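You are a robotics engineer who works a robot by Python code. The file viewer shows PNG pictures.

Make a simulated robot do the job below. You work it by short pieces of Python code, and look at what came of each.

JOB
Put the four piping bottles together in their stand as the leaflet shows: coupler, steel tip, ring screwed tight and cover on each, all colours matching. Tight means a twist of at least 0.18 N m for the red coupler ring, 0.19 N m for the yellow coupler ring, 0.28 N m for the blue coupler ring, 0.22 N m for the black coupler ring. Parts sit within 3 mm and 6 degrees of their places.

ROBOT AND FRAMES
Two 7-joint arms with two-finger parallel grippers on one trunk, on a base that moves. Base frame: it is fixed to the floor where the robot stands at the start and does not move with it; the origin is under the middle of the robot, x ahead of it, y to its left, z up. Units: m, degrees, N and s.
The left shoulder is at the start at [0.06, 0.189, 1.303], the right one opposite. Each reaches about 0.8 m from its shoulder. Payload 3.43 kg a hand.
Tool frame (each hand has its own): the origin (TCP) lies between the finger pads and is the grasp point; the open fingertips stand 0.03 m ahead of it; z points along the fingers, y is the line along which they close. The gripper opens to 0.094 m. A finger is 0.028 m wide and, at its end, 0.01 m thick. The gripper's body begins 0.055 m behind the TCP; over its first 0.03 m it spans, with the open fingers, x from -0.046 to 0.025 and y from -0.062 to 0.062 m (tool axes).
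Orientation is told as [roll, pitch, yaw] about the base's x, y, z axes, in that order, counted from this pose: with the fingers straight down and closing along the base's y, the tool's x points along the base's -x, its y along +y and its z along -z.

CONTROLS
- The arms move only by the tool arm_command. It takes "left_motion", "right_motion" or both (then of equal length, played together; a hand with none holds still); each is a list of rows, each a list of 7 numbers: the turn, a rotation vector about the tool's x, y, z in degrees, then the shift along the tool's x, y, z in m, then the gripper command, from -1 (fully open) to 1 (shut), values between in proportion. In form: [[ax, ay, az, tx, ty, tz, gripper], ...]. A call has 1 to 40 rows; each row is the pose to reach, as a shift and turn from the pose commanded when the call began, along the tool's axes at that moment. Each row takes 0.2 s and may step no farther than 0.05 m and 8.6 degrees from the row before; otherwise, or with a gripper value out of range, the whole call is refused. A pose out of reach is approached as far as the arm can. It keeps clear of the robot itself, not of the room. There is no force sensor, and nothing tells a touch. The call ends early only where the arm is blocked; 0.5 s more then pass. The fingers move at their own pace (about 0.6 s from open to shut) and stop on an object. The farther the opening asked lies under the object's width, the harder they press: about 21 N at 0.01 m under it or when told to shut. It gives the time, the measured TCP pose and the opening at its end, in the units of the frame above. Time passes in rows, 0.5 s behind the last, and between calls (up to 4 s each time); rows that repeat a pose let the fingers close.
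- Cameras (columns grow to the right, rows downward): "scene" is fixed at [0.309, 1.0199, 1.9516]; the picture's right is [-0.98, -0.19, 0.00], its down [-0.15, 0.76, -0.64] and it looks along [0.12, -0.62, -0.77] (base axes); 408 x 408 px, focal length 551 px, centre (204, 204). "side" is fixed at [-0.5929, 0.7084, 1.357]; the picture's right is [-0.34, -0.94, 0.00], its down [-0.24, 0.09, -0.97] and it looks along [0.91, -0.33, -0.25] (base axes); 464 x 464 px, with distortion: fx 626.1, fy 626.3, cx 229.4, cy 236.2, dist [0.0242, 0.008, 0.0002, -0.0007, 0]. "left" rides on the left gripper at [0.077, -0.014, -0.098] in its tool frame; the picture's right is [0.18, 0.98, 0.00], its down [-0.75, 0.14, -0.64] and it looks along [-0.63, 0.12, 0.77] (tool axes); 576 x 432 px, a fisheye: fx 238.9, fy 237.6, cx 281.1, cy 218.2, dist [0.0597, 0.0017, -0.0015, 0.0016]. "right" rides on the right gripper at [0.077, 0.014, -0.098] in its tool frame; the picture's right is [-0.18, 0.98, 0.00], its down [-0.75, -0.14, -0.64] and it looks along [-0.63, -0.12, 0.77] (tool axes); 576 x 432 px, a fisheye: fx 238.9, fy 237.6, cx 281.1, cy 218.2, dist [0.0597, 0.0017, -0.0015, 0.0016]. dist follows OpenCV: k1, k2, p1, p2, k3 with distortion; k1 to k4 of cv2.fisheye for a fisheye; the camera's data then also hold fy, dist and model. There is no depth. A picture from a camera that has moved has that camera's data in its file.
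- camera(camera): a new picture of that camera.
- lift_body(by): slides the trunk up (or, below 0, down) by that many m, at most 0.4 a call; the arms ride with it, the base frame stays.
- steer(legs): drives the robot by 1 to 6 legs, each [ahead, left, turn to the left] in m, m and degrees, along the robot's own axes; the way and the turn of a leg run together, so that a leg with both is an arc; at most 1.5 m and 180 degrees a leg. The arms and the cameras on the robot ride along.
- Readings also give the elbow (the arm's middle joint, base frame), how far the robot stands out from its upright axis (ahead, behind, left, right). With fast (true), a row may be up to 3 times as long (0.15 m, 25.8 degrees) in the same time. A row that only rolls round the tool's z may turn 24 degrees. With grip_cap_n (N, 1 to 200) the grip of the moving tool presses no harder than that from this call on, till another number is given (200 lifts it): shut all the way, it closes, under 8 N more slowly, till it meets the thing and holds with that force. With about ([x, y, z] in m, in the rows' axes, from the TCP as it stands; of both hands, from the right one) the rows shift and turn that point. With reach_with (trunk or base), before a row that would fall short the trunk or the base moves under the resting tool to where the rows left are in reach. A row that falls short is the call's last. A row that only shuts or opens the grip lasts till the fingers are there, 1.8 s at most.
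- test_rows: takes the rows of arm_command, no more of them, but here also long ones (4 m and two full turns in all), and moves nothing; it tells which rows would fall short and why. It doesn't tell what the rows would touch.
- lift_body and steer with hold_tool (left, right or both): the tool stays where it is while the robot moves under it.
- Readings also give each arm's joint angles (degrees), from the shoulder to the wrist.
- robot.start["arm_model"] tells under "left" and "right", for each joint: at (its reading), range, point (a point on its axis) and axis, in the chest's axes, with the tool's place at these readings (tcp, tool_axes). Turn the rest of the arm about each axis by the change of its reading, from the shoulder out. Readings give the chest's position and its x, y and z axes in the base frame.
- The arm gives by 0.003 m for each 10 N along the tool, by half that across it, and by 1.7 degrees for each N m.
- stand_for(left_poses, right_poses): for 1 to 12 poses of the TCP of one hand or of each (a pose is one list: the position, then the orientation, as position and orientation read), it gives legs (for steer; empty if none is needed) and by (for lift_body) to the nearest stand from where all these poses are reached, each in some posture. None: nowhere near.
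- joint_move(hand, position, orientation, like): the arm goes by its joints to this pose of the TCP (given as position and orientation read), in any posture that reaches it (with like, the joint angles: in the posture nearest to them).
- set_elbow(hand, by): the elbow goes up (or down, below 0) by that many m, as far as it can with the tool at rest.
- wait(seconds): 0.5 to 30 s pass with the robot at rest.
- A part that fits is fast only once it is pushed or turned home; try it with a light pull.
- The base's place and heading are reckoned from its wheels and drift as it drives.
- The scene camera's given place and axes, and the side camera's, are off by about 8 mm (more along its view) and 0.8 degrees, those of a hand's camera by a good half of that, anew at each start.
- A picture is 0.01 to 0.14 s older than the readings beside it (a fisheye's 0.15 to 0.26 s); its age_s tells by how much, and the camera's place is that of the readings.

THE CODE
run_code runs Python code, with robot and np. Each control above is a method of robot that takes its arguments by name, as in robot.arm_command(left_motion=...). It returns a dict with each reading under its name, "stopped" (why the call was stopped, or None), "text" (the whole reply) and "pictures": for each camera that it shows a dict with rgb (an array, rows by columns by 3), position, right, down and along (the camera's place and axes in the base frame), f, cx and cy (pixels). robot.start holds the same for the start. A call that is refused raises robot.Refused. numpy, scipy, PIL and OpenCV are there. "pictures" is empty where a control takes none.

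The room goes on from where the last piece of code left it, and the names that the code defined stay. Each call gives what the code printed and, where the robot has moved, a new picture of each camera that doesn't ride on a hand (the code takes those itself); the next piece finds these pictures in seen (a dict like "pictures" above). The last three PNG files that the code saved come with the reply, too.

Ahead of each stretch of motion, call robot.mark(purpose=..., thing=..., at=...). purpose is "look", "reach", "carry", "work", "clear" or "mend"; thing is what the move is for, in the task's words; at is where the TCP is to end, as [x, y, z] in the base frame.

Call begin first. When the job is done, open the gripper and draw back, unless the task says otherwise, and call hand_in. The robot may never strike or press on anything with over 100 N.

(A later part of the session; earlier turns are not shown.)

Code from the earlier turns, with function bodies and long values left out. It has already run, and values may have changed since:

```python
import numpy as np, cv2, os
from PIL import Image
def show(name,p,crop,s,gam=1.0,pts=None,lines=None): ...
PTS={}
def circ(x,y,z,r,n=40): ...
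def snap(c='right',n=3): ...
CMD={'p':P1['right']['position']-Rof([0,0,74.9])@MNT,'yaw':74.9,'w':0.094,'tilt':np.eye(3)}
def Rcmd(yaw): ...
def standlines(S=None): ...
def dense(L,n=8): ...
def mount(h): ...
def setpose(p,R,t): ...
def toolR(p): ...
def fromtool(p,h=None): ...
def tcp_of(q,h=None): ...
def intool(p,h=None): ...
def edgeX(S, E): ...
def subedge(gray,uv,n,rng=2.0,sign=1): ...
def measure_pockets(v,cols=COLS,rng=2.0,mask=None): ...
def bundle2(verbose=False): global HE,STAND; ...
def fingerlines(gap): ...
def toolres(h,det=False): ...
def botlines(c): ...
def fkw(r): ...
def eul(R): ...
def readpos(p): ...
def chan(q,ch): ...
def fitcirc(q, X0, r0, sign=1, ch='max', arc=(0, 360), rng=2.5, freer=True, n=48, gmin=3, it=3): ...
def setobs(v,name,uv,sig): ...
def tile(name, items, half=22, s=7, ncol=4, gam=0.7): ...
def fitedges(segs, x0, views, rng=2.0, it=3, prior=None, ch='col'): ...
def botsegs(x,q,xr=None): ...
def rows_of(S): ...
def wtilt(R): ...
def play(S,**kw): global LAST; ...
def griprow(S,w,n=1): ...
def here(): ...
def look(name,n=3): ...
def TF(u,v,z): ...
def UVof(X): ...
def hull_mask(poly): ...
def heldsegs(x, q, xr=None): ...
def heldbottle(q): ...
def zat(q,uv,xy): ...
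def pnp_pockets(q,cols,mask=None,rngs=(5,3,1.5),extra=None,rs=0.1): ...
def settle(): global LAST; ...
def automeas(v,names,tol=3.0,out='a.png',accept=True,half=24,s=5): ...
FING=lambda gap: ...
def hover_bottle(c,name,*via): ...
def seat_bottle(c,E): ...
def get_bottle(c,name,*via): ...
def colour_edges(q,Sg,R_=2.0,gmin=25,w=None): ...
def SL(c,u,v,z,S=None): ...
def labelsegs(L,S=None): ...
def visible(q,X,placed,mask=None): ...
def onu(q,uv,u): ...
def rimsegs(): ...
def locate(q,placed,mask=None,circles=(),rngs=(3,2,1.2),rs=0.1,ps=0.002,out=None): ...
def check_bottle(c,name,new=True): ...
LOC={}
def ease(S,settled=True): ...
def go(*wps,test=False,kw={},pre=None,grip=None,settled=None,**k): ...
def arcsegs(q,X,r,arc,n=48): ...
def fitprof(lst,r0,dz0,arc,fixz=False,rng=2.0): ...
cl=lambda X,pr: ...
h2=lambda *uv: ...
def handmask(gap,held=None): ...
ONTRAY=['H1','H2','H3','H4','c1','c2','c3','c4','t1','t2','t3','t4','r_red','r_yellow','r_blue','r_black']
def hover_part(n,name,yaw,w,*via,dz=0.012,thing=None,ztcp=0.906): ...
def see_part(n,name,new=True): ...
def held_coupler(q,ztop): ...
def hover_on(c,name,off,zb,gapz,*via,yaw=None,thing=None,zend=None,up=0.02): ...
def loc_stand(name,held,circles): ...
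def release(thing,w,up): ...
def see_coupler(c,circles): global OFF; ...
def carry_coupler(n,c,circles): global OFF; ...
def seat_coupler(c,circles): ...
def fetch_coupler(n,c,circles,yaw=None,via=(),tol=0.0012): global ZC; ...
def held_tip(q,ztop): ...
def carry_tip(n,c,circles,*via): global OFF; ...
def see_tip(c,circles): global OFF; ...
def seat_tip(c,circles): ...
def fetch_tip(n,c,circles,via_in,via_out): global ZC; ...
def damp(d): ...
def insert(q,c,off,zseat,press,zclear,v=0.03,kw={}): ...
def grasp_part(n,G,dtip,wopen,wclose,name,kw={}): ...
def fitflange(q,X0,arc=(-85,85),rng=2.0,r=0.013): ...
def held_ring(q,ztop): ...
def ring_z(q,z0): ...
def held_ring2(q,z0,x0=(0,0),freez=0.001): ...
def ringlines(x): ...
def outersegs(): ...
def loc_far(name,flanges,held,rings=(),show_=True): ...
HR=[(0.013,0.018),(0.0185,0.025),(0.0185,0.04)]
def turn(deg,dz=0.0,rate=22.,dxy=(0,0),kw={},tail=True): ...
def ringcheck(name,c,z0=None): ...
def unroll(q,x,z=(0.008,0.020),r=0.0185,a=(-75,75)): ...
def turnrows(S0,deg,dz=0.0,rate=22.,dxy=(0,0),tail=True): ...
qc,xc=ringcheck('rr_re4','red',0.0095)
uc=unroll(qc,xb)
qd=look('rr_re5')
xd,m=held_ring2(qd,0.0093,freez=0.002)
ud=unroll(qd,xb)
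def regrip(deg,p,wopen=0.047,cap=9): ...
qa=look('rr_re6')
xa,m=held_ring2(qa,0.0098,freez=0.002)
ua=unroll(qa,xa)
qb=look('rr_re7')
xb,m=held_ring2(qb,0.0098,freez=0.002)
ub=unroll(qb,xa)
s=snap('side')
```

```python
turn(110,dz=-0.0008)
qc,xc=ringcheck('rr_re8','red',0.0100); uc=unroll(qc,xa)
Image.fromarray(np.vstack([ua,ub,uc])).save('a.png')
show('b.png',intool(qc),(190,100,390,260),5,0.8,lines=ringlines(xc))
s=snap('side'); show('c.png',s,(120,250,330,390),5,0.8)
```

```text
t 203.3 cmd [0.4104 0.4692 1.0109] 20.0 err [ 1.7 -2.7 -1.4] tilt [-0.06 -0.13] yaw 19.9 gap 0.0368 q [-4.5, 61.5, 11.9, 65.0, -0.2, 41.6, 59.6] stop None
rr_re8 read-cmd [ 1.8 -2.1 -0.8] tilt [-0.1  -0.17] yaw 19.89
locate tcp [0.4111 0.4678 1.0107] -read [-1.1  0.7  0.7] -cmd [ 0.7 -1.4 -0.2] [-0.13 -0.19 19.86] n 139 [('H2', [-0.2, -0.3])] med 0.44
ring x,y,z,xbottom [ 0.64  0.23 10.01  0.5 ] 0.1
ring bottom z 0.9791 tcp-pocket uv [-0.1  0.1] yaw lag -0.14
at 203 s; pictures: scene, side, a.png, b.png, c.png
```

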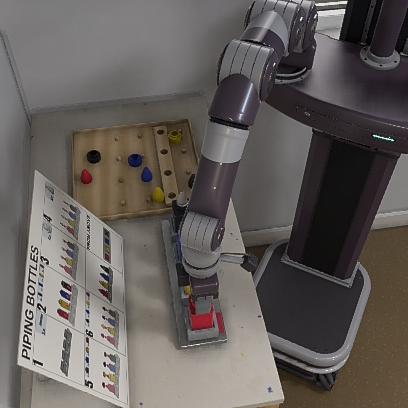

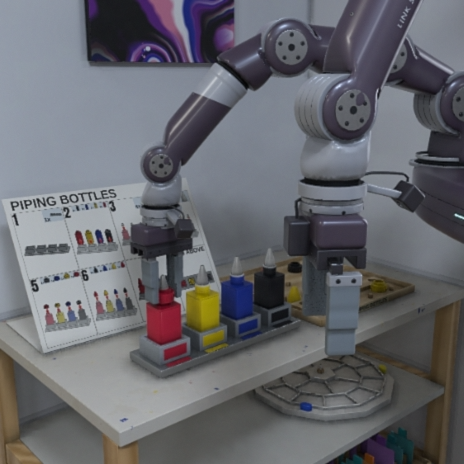

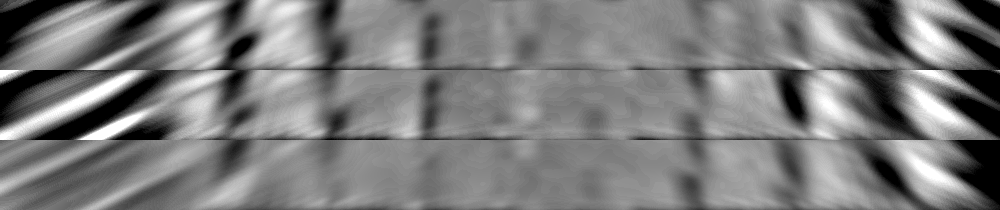

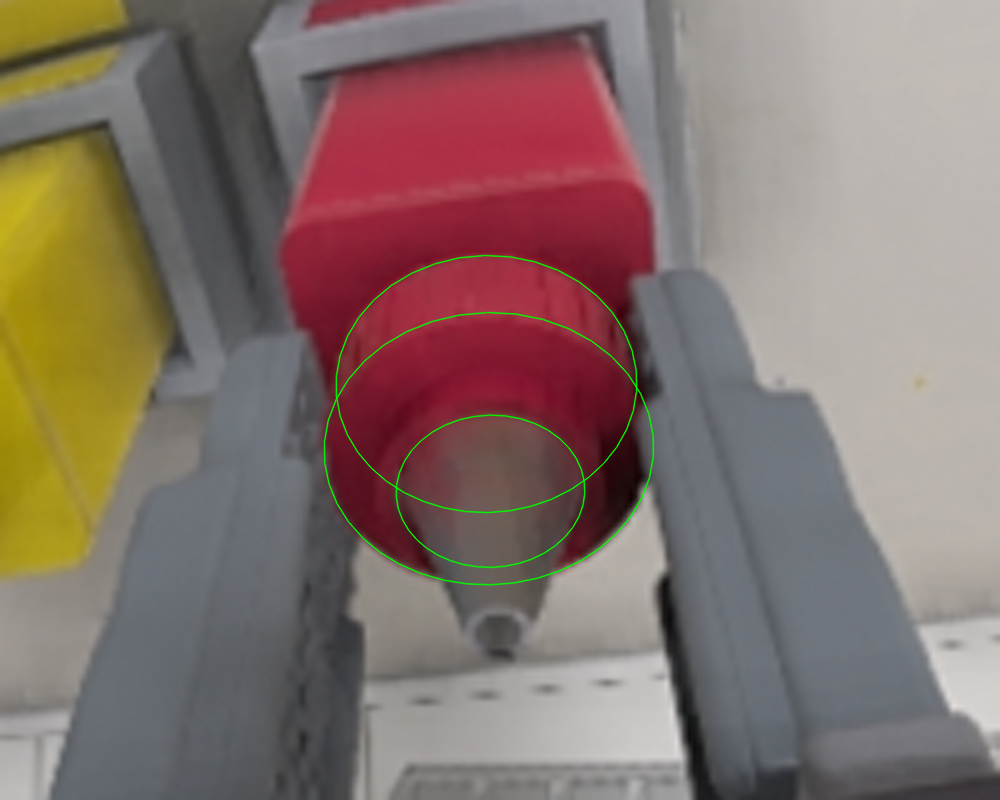

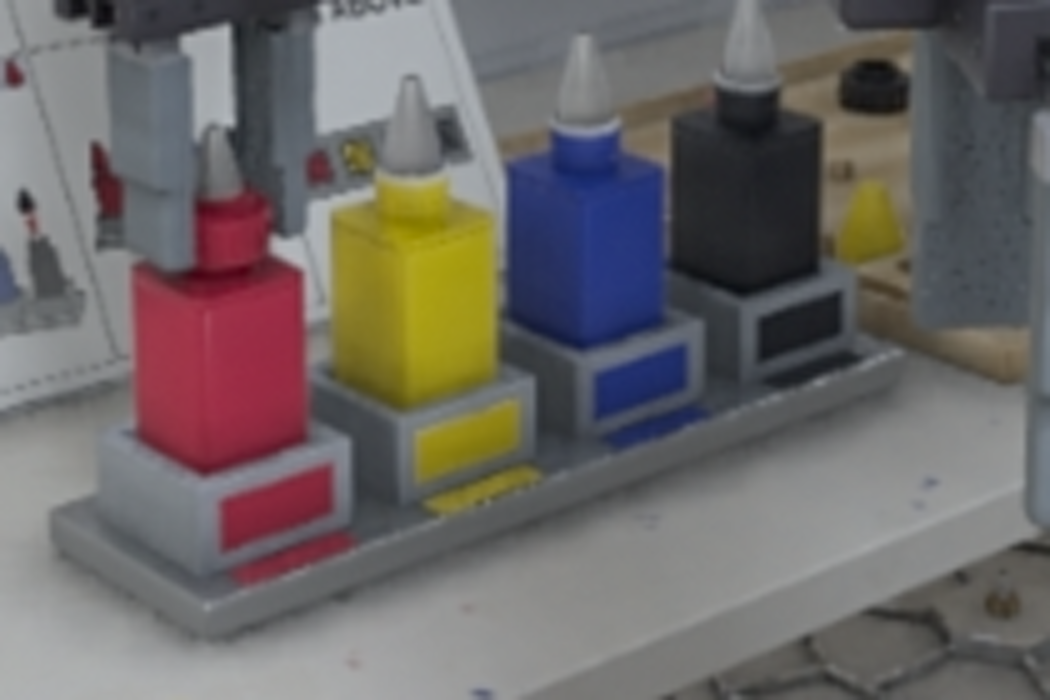

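```python
turn(104,dz=-0.00085)
qd=look('rr_re9'); xd,m=held_ring2(qd,0.0100,freez=0.002); ud=unroll(qd,xa)
Image.fromarray(np.vstack([ua,ub,uc,ud])).save('a.png')
show('b.png',intool(qd),(190,100,390,260),5,0.8,lines=ringlines(xd))
s=snap('side'); show('c.png',s,(120,250,330,390),5,0.8)
```

```text
t 204.9 cmd [0.4104 0.4692 1.0101] -84.0 err [-0.1 -1.6  0.1] tilt [-0.29 -0.13] yaw -84.0 gap 0.0368 q [-4.6, 61.4, 12.7, 64.0, -0.2, 42.1, 163.7] stop None
rr_re9 read-cmd [ 0.3 -1.2  0. ] tilt [-0.27 -0.11] yaw -84.04
ring x,y,z,xbottom [1.18 0.21 9.34 0.77] 0.12
at 205 s; pictures: scene, side, a.png, b.png, c.png
```

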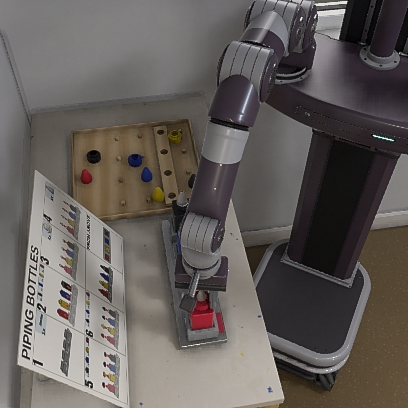

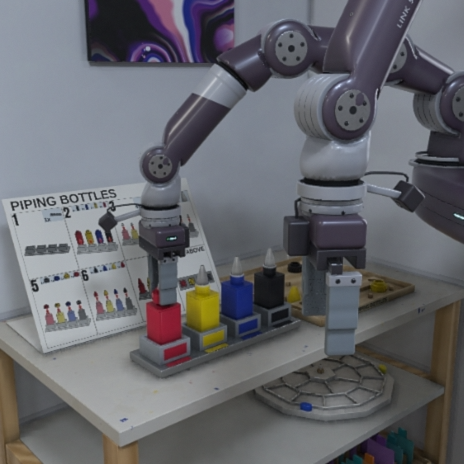

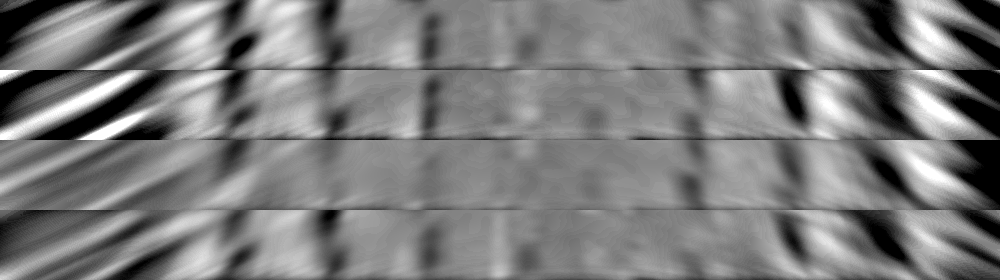

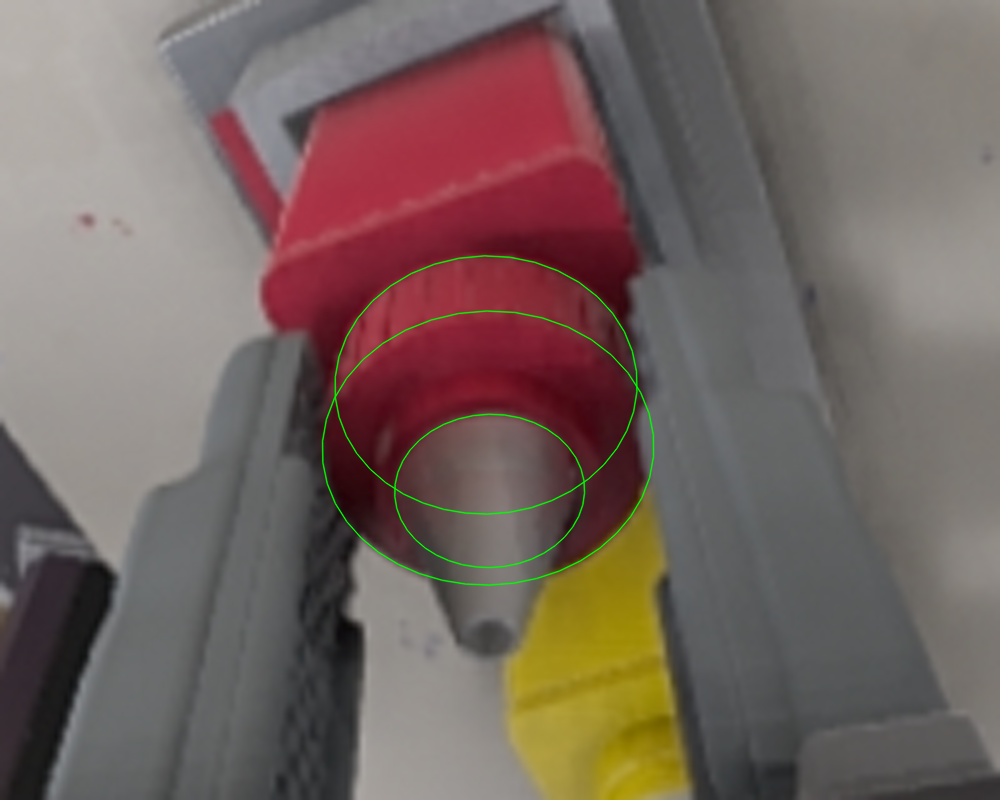

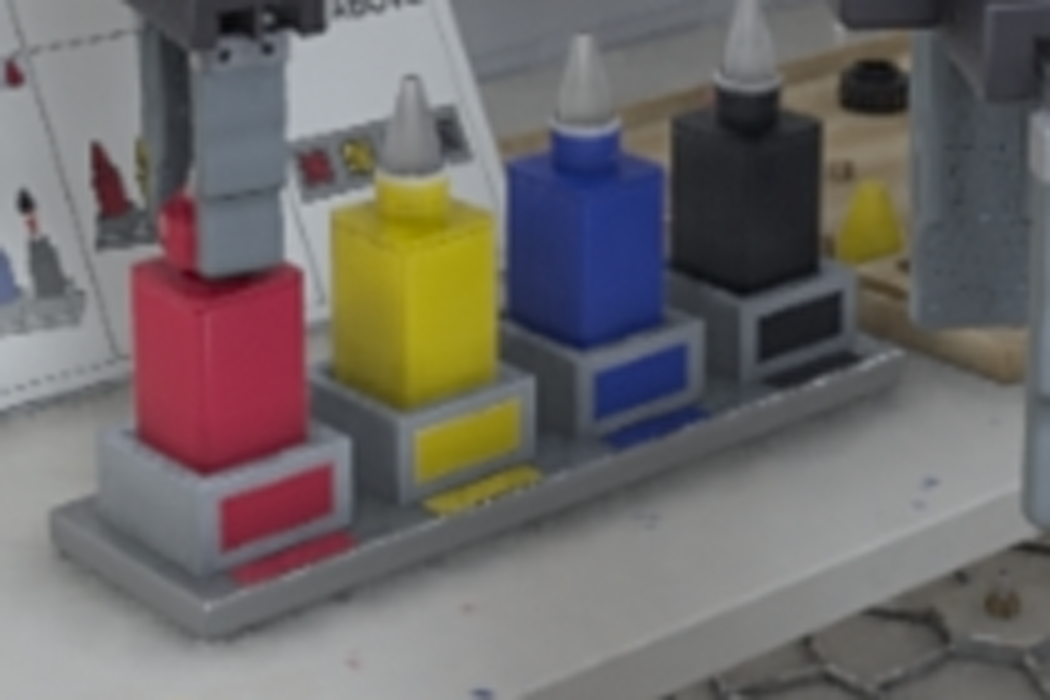

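```python
robot.mark(purpose='work',thing='red coupler ring',at=[0.4112,0.4678,1.009])
regrip(324,(0.4104,0.4692,1.0101))
qa=look('rr_re10'); xa,m=held_ring2(qa,0.0098,freez=0.002); ua=unroll(qa,xa)
turn(110,dz=-0.0009)
qb=look('rr_re11'); xb,m=held_ring2(qb,0.0098,freez=0.002); ub=unroll(qb,xa)
Image.fromarray(np.vstack([ua,ub])).save('a.png')
show('b.png',intool(qb),(190,100,390,260),5,0.8,lines=ringlines(xb))
s=snap('side'); show('c.png',s,(120,250,330,390),5,0.8)
```

```text
t 209.8 cmd [0.4104 0.4692 1.0101] 240.0 err [ 0.2 -2.   0.1] tilt [0.14 0.04] yaw -120.1 gap 0.0365 q [-4.6, 60.6, 14.1, 63.5, -0.1, 41.5, -160.4] stop None
rr_re10 read-cmd [ 0.5 -1.9 -0.1] tilt [ 0.24 -0.18] yaw -119.99
ring x,y,z,xbottom [-0.63  0.09 10.71 -0.51] 0.07
t 211.4 cmd [0.4104 0.4692 1.0092] 130.0 err [ 0.  -1.7  0.6] tilt [-0.01 -0.14] yaw 130.2 gap 0.0366 q [-4.7, 60.5, 14.7, 62.6, -0.3, 42.1, -50.4] stop None
rr_re11 read-cmd [ 0.6 -1.4  1. ] tilt [-0.03 -0.19] yaw 130.16
ring x,y,z,xbottom [-0.42  0.12 10.39 -0.38] 0.12
at 211 s; pictures: scene, side, a.png, b.png, c.png
```

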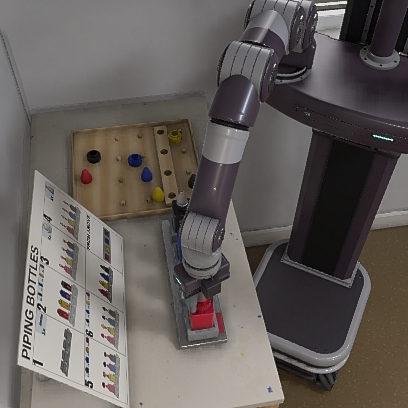

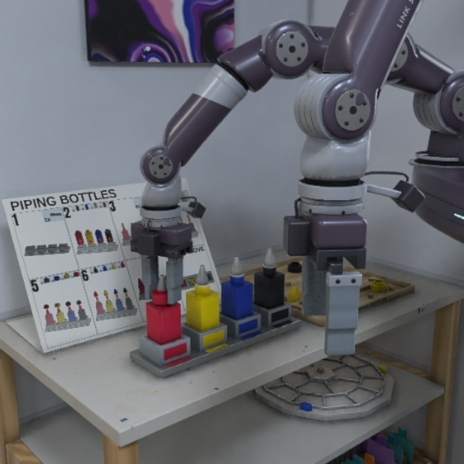

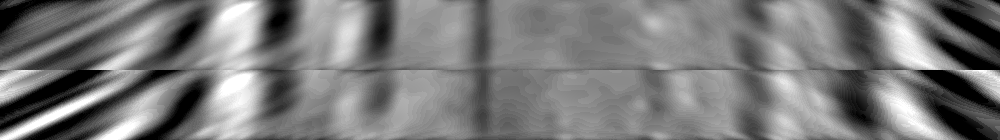

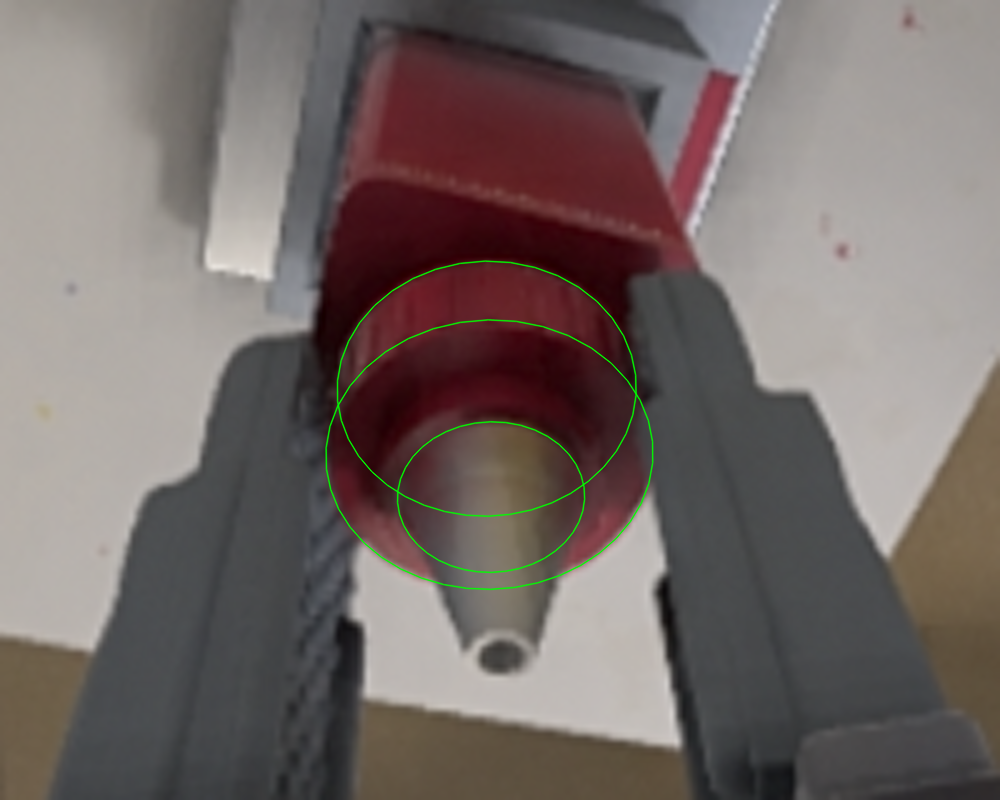

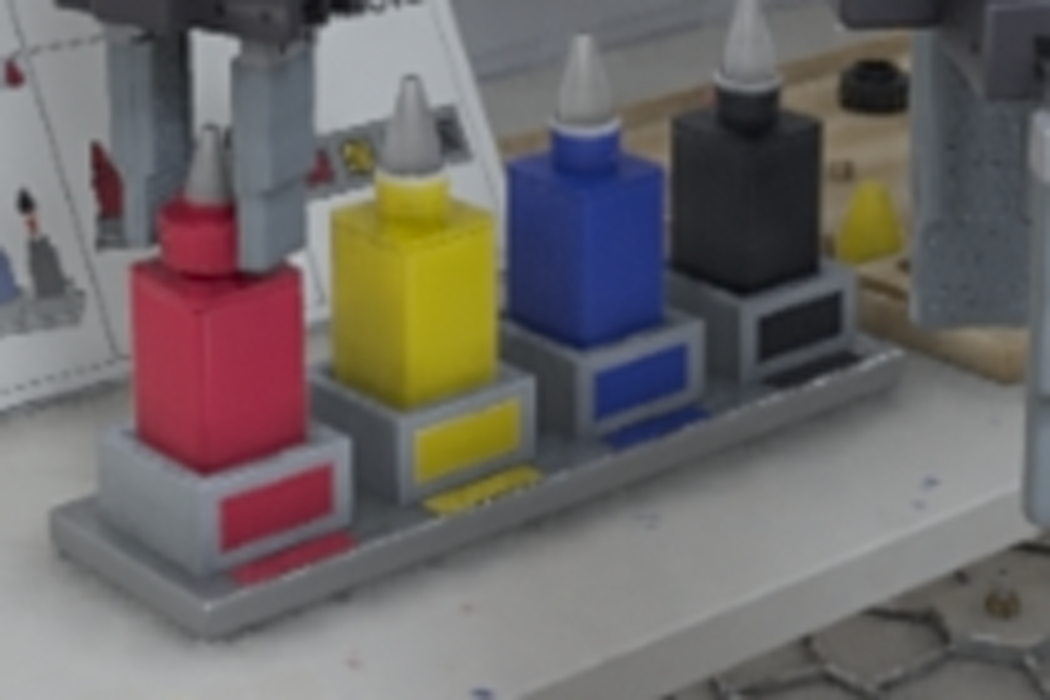

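```python
turn(110,dz=-0.0007)
qc,xc=ringcheck('rr_re12','red',0.0104); uc=unroll(qc,xa)
Image.fromarray(np.vstack([ua,ub,uc])).save('a.png')
show('b.png',intool(qc),(190,100,390,260),5,0.8,lines=ringlines(xc))
s=snap('side'); show('c.png',s,(120,250,330,390),5,0.8)
```

```text
t 213.6 cmd [0.4104 0.4692 1.0085] 20.0 err [ 0.5 -1.1 -0.1] tilt [-0.22  0.03] yaw 20.1 gap 0.0363 q [-4.6, 61.4, 13.4, 63.4, -0.2, 41.9, 59.4] stop None
rr_re12 read-cmd [ 0.3 -0.9  0.1] tilt [-0.23 -0.11] yaw 20.22
locate tcp [0.4113 0.4684 1.0085] -read [ 0.5  0.1 -0.1] -cmd [ 0.9 -0.8 -0. ] [-0.15 -0.11 20.35] n 139 [] med 0.41
ring x,y,z,xbottom [2.75 0.3  8.44 2.04] 0.12
ring bottom z 0.9784 tcp-pocket uv [0.2 0.6] yaw lag 0.35
at 214 s; pictures: scene, side, a.png, b.png, c.png
```

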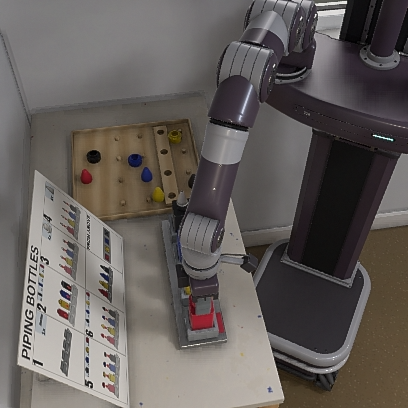

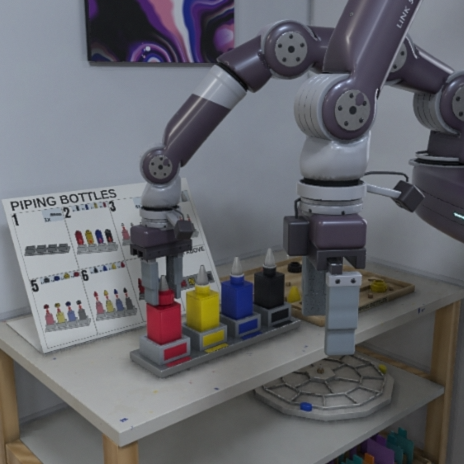

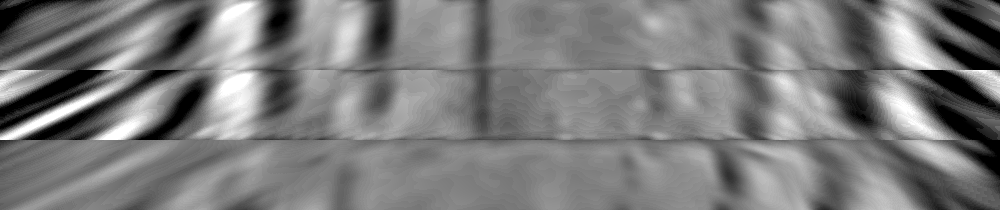

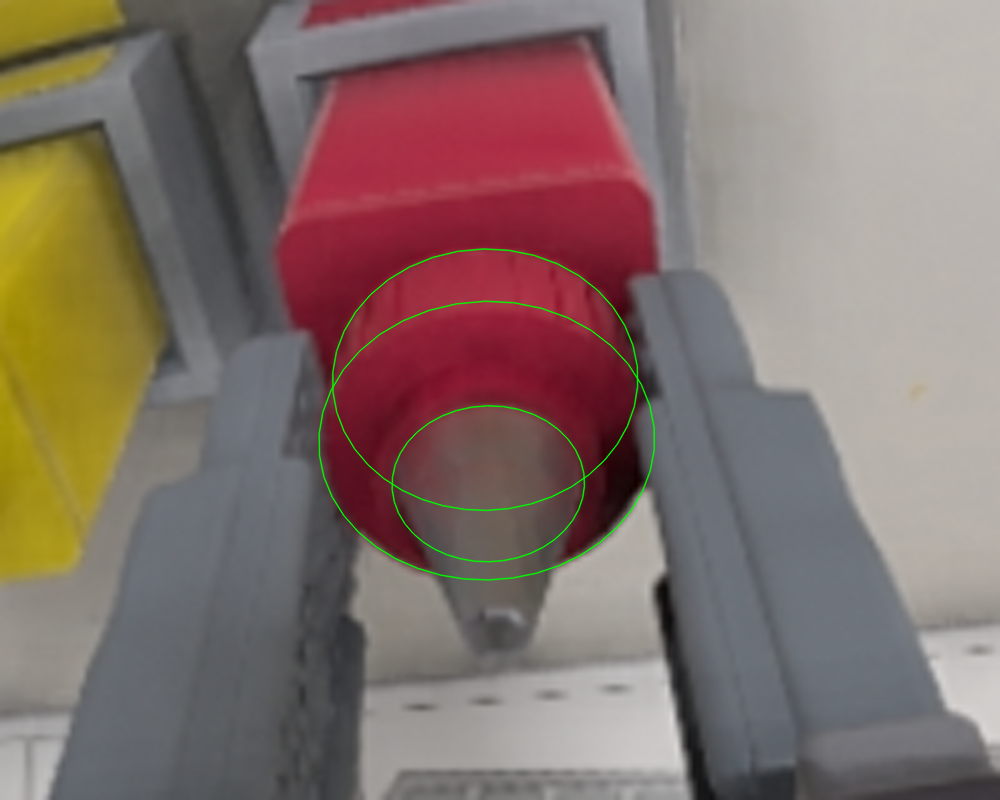

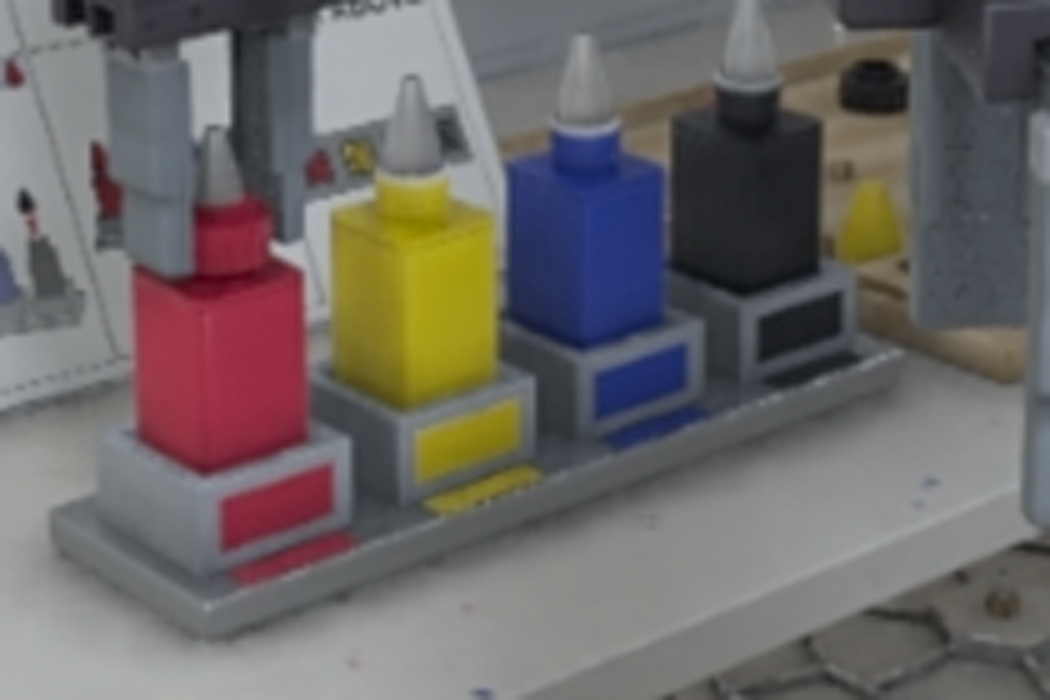

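```python
S=griprow(here(),0.0)[1:]
S=np.vstack([S,turnrows(S,20,rate=7)])
play(S,grip_cap_n=200)
qd,xd=ringcheck('rr_re13','red',0.0095); ud=unroll(qd,xc); uc=unroll(qc,xc)
Image.fromarray(np.vstack([uc,ud])).save('a.png')
show('b.png',intool(qd),(190,100,390,260),5,0.8,lines=ringlines(xd))
s=snap('side'); show('c.png',s,(120,250,330,390),5,0.8)
```

```text
t 214.9 cmd [0.4104 0.4692 1.0085] 0.0 err [ 0.5 -3.3  0.3] tilt [-0.2 -0. ] yaw 0.9 gap 0.0367 q [-4.7, 61.5, 13.4, 63.0, -0.3, 42.2, 78.8] stop None
rr_re13 read-cmd [ 0.5 -1.4  0.5] tilt [-0.31 -0.12] yaw 0.92
locate tcp [0.4113 0.4677 1.0078] -read [ 0.4 -0.  -1.2] -cmd [ 0.9 -1.5 -0.7] [-0.27 -0.12  1.59] n 86 [] med 0.68
ring x,y,z,xbottom [1.18 0.2  8.87 0.68] 0.13
ring bottom z 0.9773 tcp-pocket uv [ 0.  -0.1] yaw lag 1.59
at 215 s; pictures: scene, side, a.png, b.png, c.png
```

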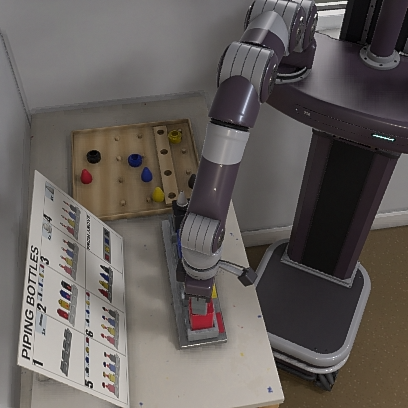

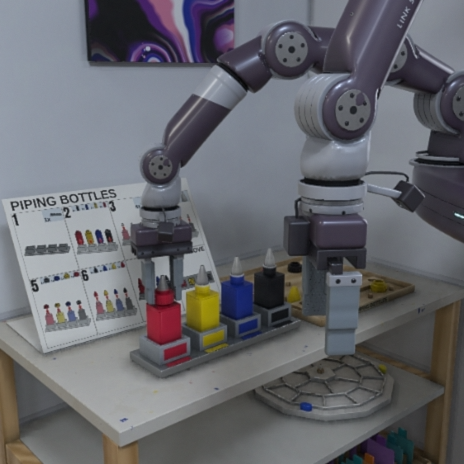

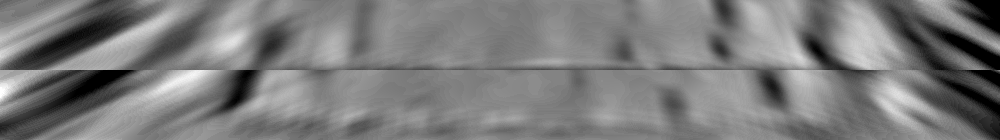

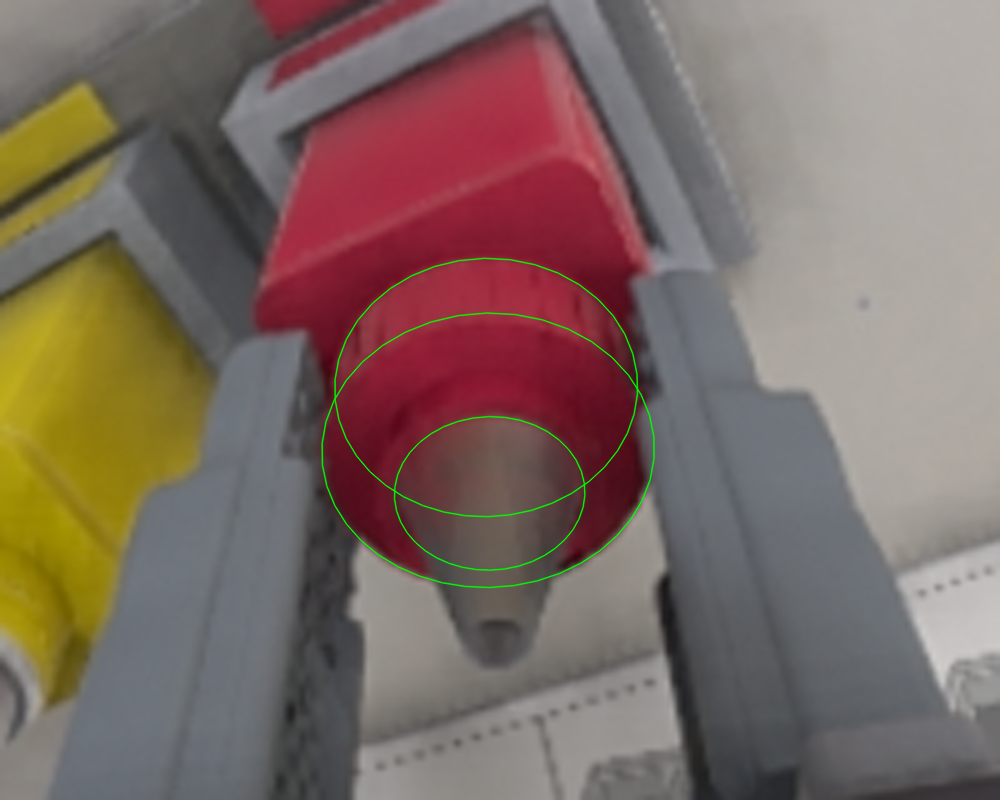

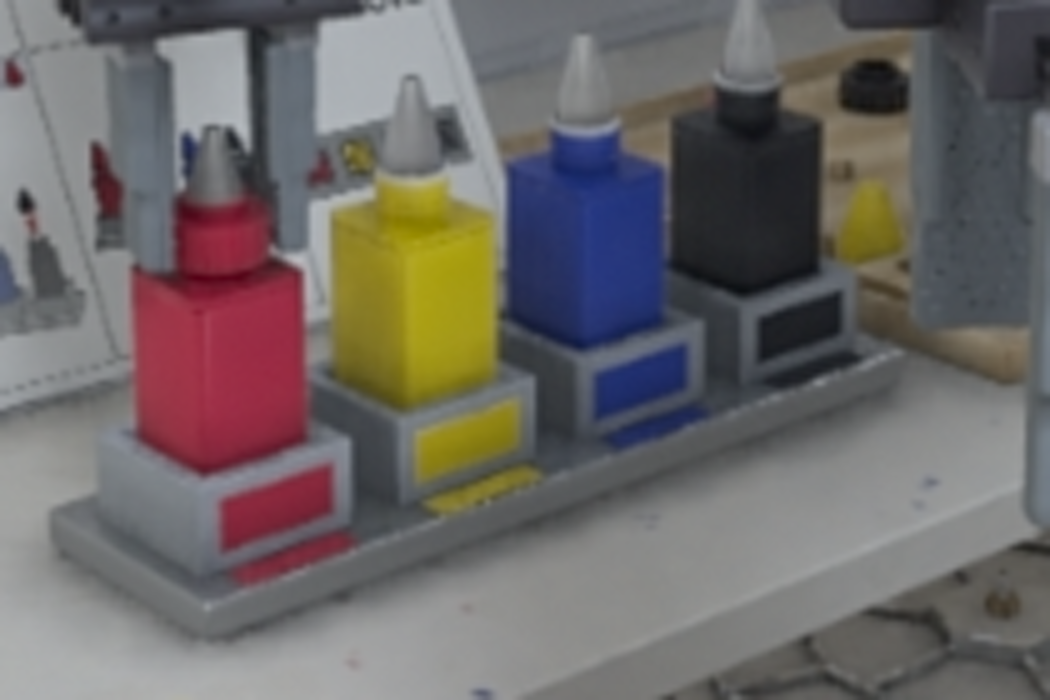

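```python
SIDE_RED=s
TY=np.degrees(np.arctan2(*(TF(1,0,0)-TF(0,0,0))[[1,0]])); print(TY,PTS['r_yellow'],UVof(PTS['r_yellow']),ONTRAY)
release('red coupler ring',0.048,0.056)
G=hover_part('r_yellow','h_ry',TY+7,0.048,dict(p=TF(0.535,-0.04,1.066),b=0.06),thing='yellow coupler ring',ztcp=0.905)
q=LOC['h_ry']; show('b.png',q,(140,40,440,280),4,0.8)
```

```text
20.118336868409244 [ 0.58976228 -0.09425938  0.88702422] [ 0.52135599 -0.29136284] ['H1', 'H2', 'H3', 'H4', 'r_yellow', 'r_blue', 'r_black']
t 216.6 cmd [0.4104 0.4692 1.0645] 0.0 err [-0.4 -0.6 -0.6] tilt [ 0.1 -0.1] yaw -0.2 gap 0.0482 q [-4.7, 54.0, 12.8, 67.1, 0.0, 45.8, 79.8] stop None
t 221.7 cmd [ 0.5898 -0.0943  0.929 ] 27.1 err [-0.4 -2.5 -1.5] tilt [-0.22 -0.  ] yaw 26.6 gap 0.0482 q [87.8, 45.5, 39.3, 101.9, 1.4, -6.8, -41.1] stop None
h_ry read-cmd [-0.8 -1.8 -0.9] tilt [-0.26 -0.01] yaw 26.72
locate tcp [ 0.5894 -0.0961  0.9288] -read [ 0.5 -0.1  0.7] -cmd [-0.3 -1.9 -0.2] [-0.3   0.11 26.76] n 0 [('H1', [-0.0, 0.1]), ('H3', [0.1, -0.0]), ('H4', [-0.1, -0.0])] med 0.33
r_yellow moved [0.27 0.35 0.  ] r 10.17 rms 0.13 in tool [-1.64  1.94 41.78]
at 222 s; pictures: scene, side, a.png, b.png
```

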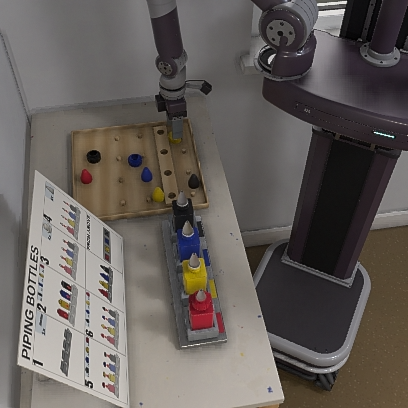

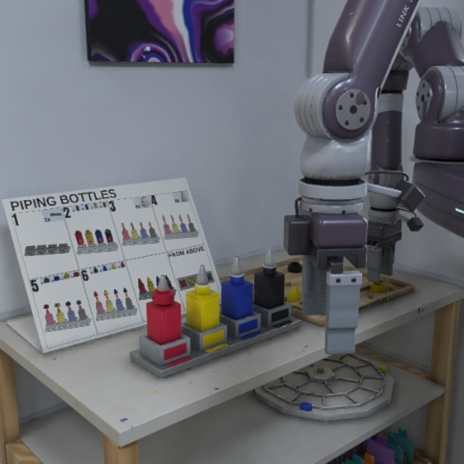

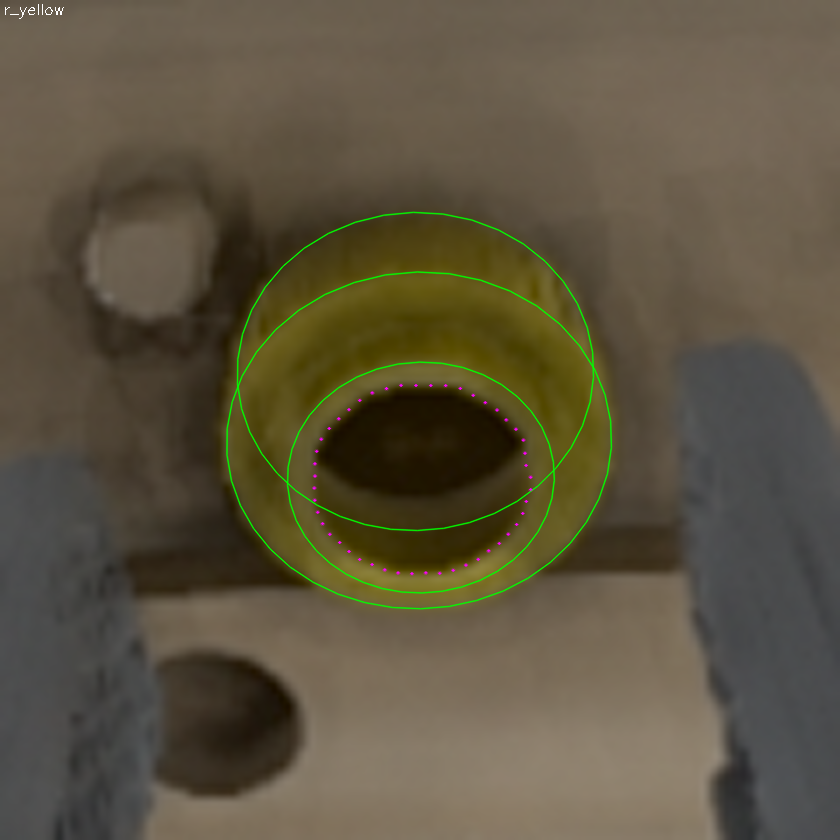

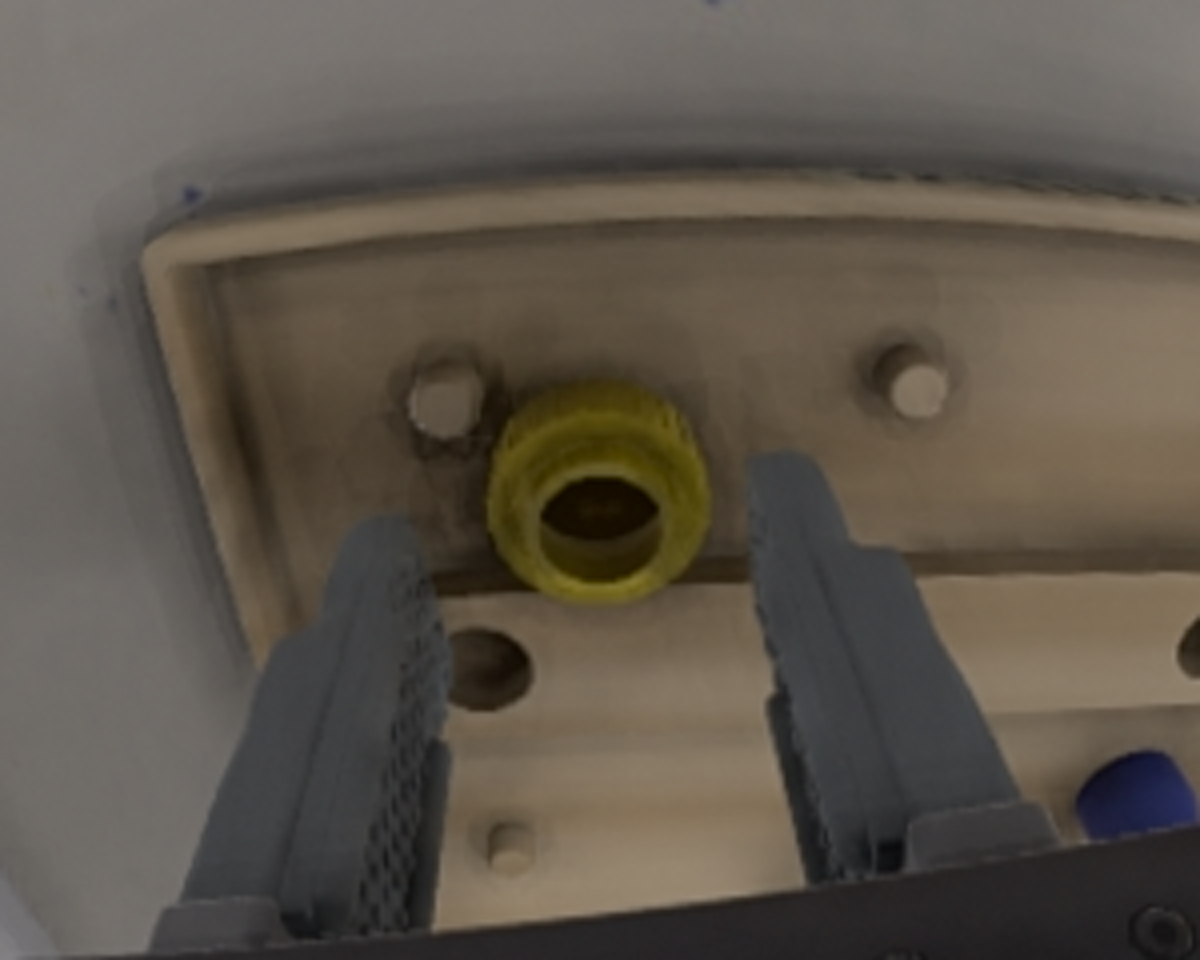

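```python
Xt=grasp_part('r_yellow',G,0.012,0.046,0.02,'g_ry')
q=LOC['g_ry']; x,m=held_ring2(q,Xt[2],freez=0.001)
show('a.png',intool(q),(190,100,390,260),5,0.8,lines=ringlines(x))
```

```text
t 223.7 cmd [ 0.59   -0.0939  0.905 ] 27.1 err [-0.9 -1.2 -0.8] tilt [-0.27  0.31] yaw 27.0 gap 0.0354 q [87.2, 50.1, 39.7, 98.1, 1.6, -7.8, -41.0] stop None
g_ry read-cmd [ 0.2  0.3 -0.5] tilt [-0.24  0.22] yaw 27.02
locate tcp [ 0.5895 -0.0925  0.9047] -read [-0.7  1.1  0.1] -cmd [-0.6  1.4 -0.3] [-0.16  0.31 27.06] n 0 [('H3', [0.0, 0.1]), ('H4', [-0.0, -0.2])] med 0.39
expected top in tool [ 0.03 -1.45 17.67]
ring x,y,z,xbottom [ 1.26  0.25 14.04  0.8 ] 0.18
at 224 s; pictures: scene, side, a.png
```

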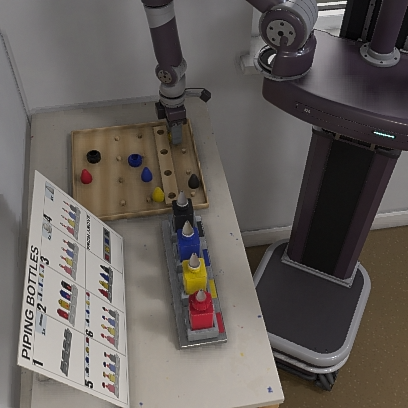

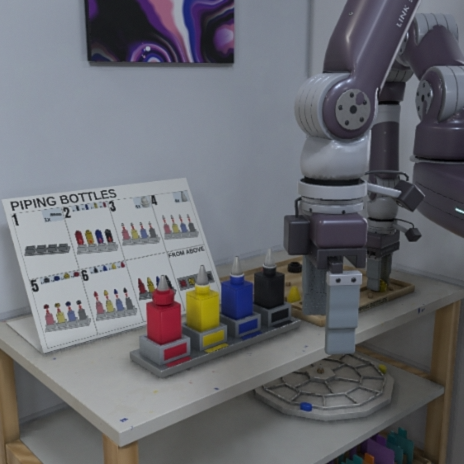

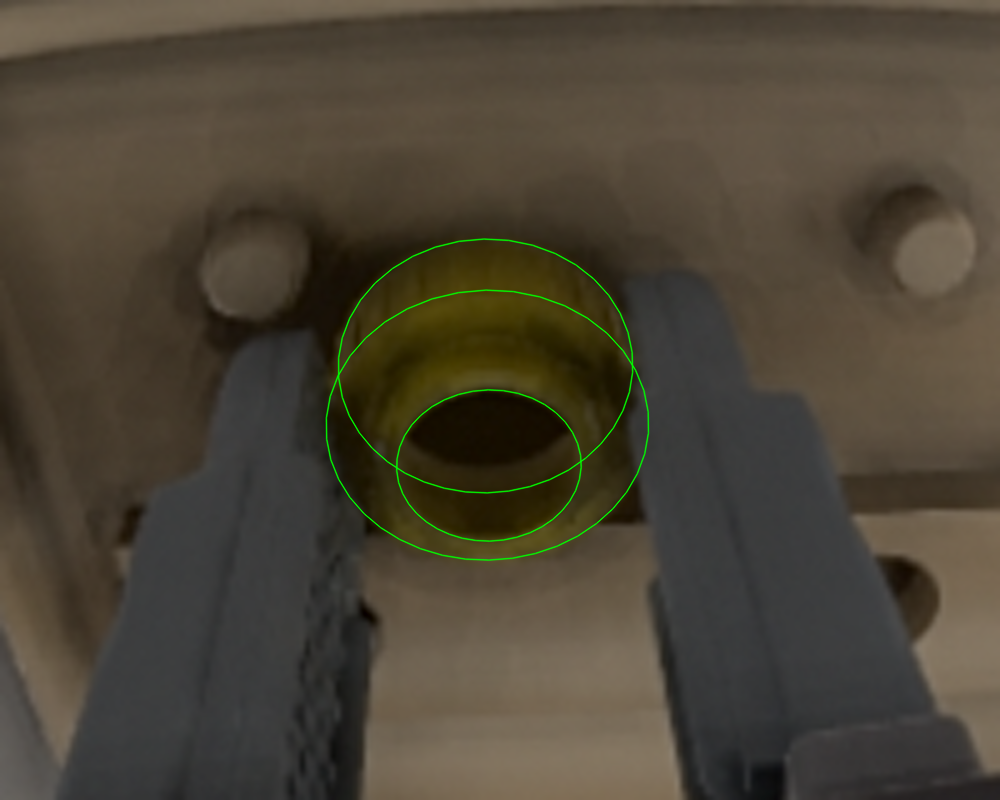

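```python
x,m=held_ring2(q,Xt[2],freez=0.0001)
ZC=Xt[2]; OFF=np.array([0.5*(x[0]+Xt[0]),0.0002]); print(OFF)
q=hover_on('yellow','o_ry',OFF,ZC+0.0216,0.040,dict(d=[0,0,0.03],v=0.12,b=0.012),dict(p=TF(0.53,-0.10,1.085),yaw=95,b=0.06),yaw=235,thing='yellow coupler ring',zend=0.040,up=0.018)
q=loc_far('o_ry',['yellow','blue','black'],HR)
x,m=held_ring2(q,ZC,freez=0.0003)
t,Rt=tcp_of(q); print('neck in tool',((PTS['n_yellow']-t)@Rt*1e3).round(2))
show('a.png',q,(190,60,440,260),4.5,0.8,lines=[circ(*PTS['n_yellow'][:2],0.986,0.013),circ(*PTS['n_blue'][:2],0.986,0.013),circ(*PTS['n_yellow'][:2],1.0217,0.003)])
show('b.png',intool(q),(190,100,390,260),5,0.8,lines=ringlines(x))
```

```text
ring x,y,z,xbottom [-0.84  0.   17.64 -0.67] 0.16
[-0.00040515  0.0002    ]
t 230.6 cmd [0.4404 0.3877 1.065 ] 235.0 err [-1.2  1.  -1.1] tilt [ 0. -0.] yaw -125.0 gap 0.0356 q [1.2, 44.5, 15.1, 88.7, 0.2, 31.5, -161.5] stop None
o_ry read-cmd [ 0.3  1.1 -0.5] tilt [0.08 0.15] yaw -124.9
far tcp [0.4408 0.3896 1.0657] -read [0.1 0.8 1.3] -cmd [0.3 1.9 0.8] [-1.4000e-01 -9.0000e-02 -1.2482e+02] [(26, np.float64(-0.1)), (17, np.float64(0.09)), (29, np.float64(-0.04))] [('H1', [-0.1, 0.1]), ('H2', [-0.1, 0.1]), ('H3', [0.0, 0.1]), ('H4', [0.1, 0.1])]
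ring x,y,z,xbottom [ 2.06  0.41 13.05  1.26] 0.13
neck in tool [-2.02  1.2  80.03]
at 231 s; pictures: scene, side, a.png, b.png
```

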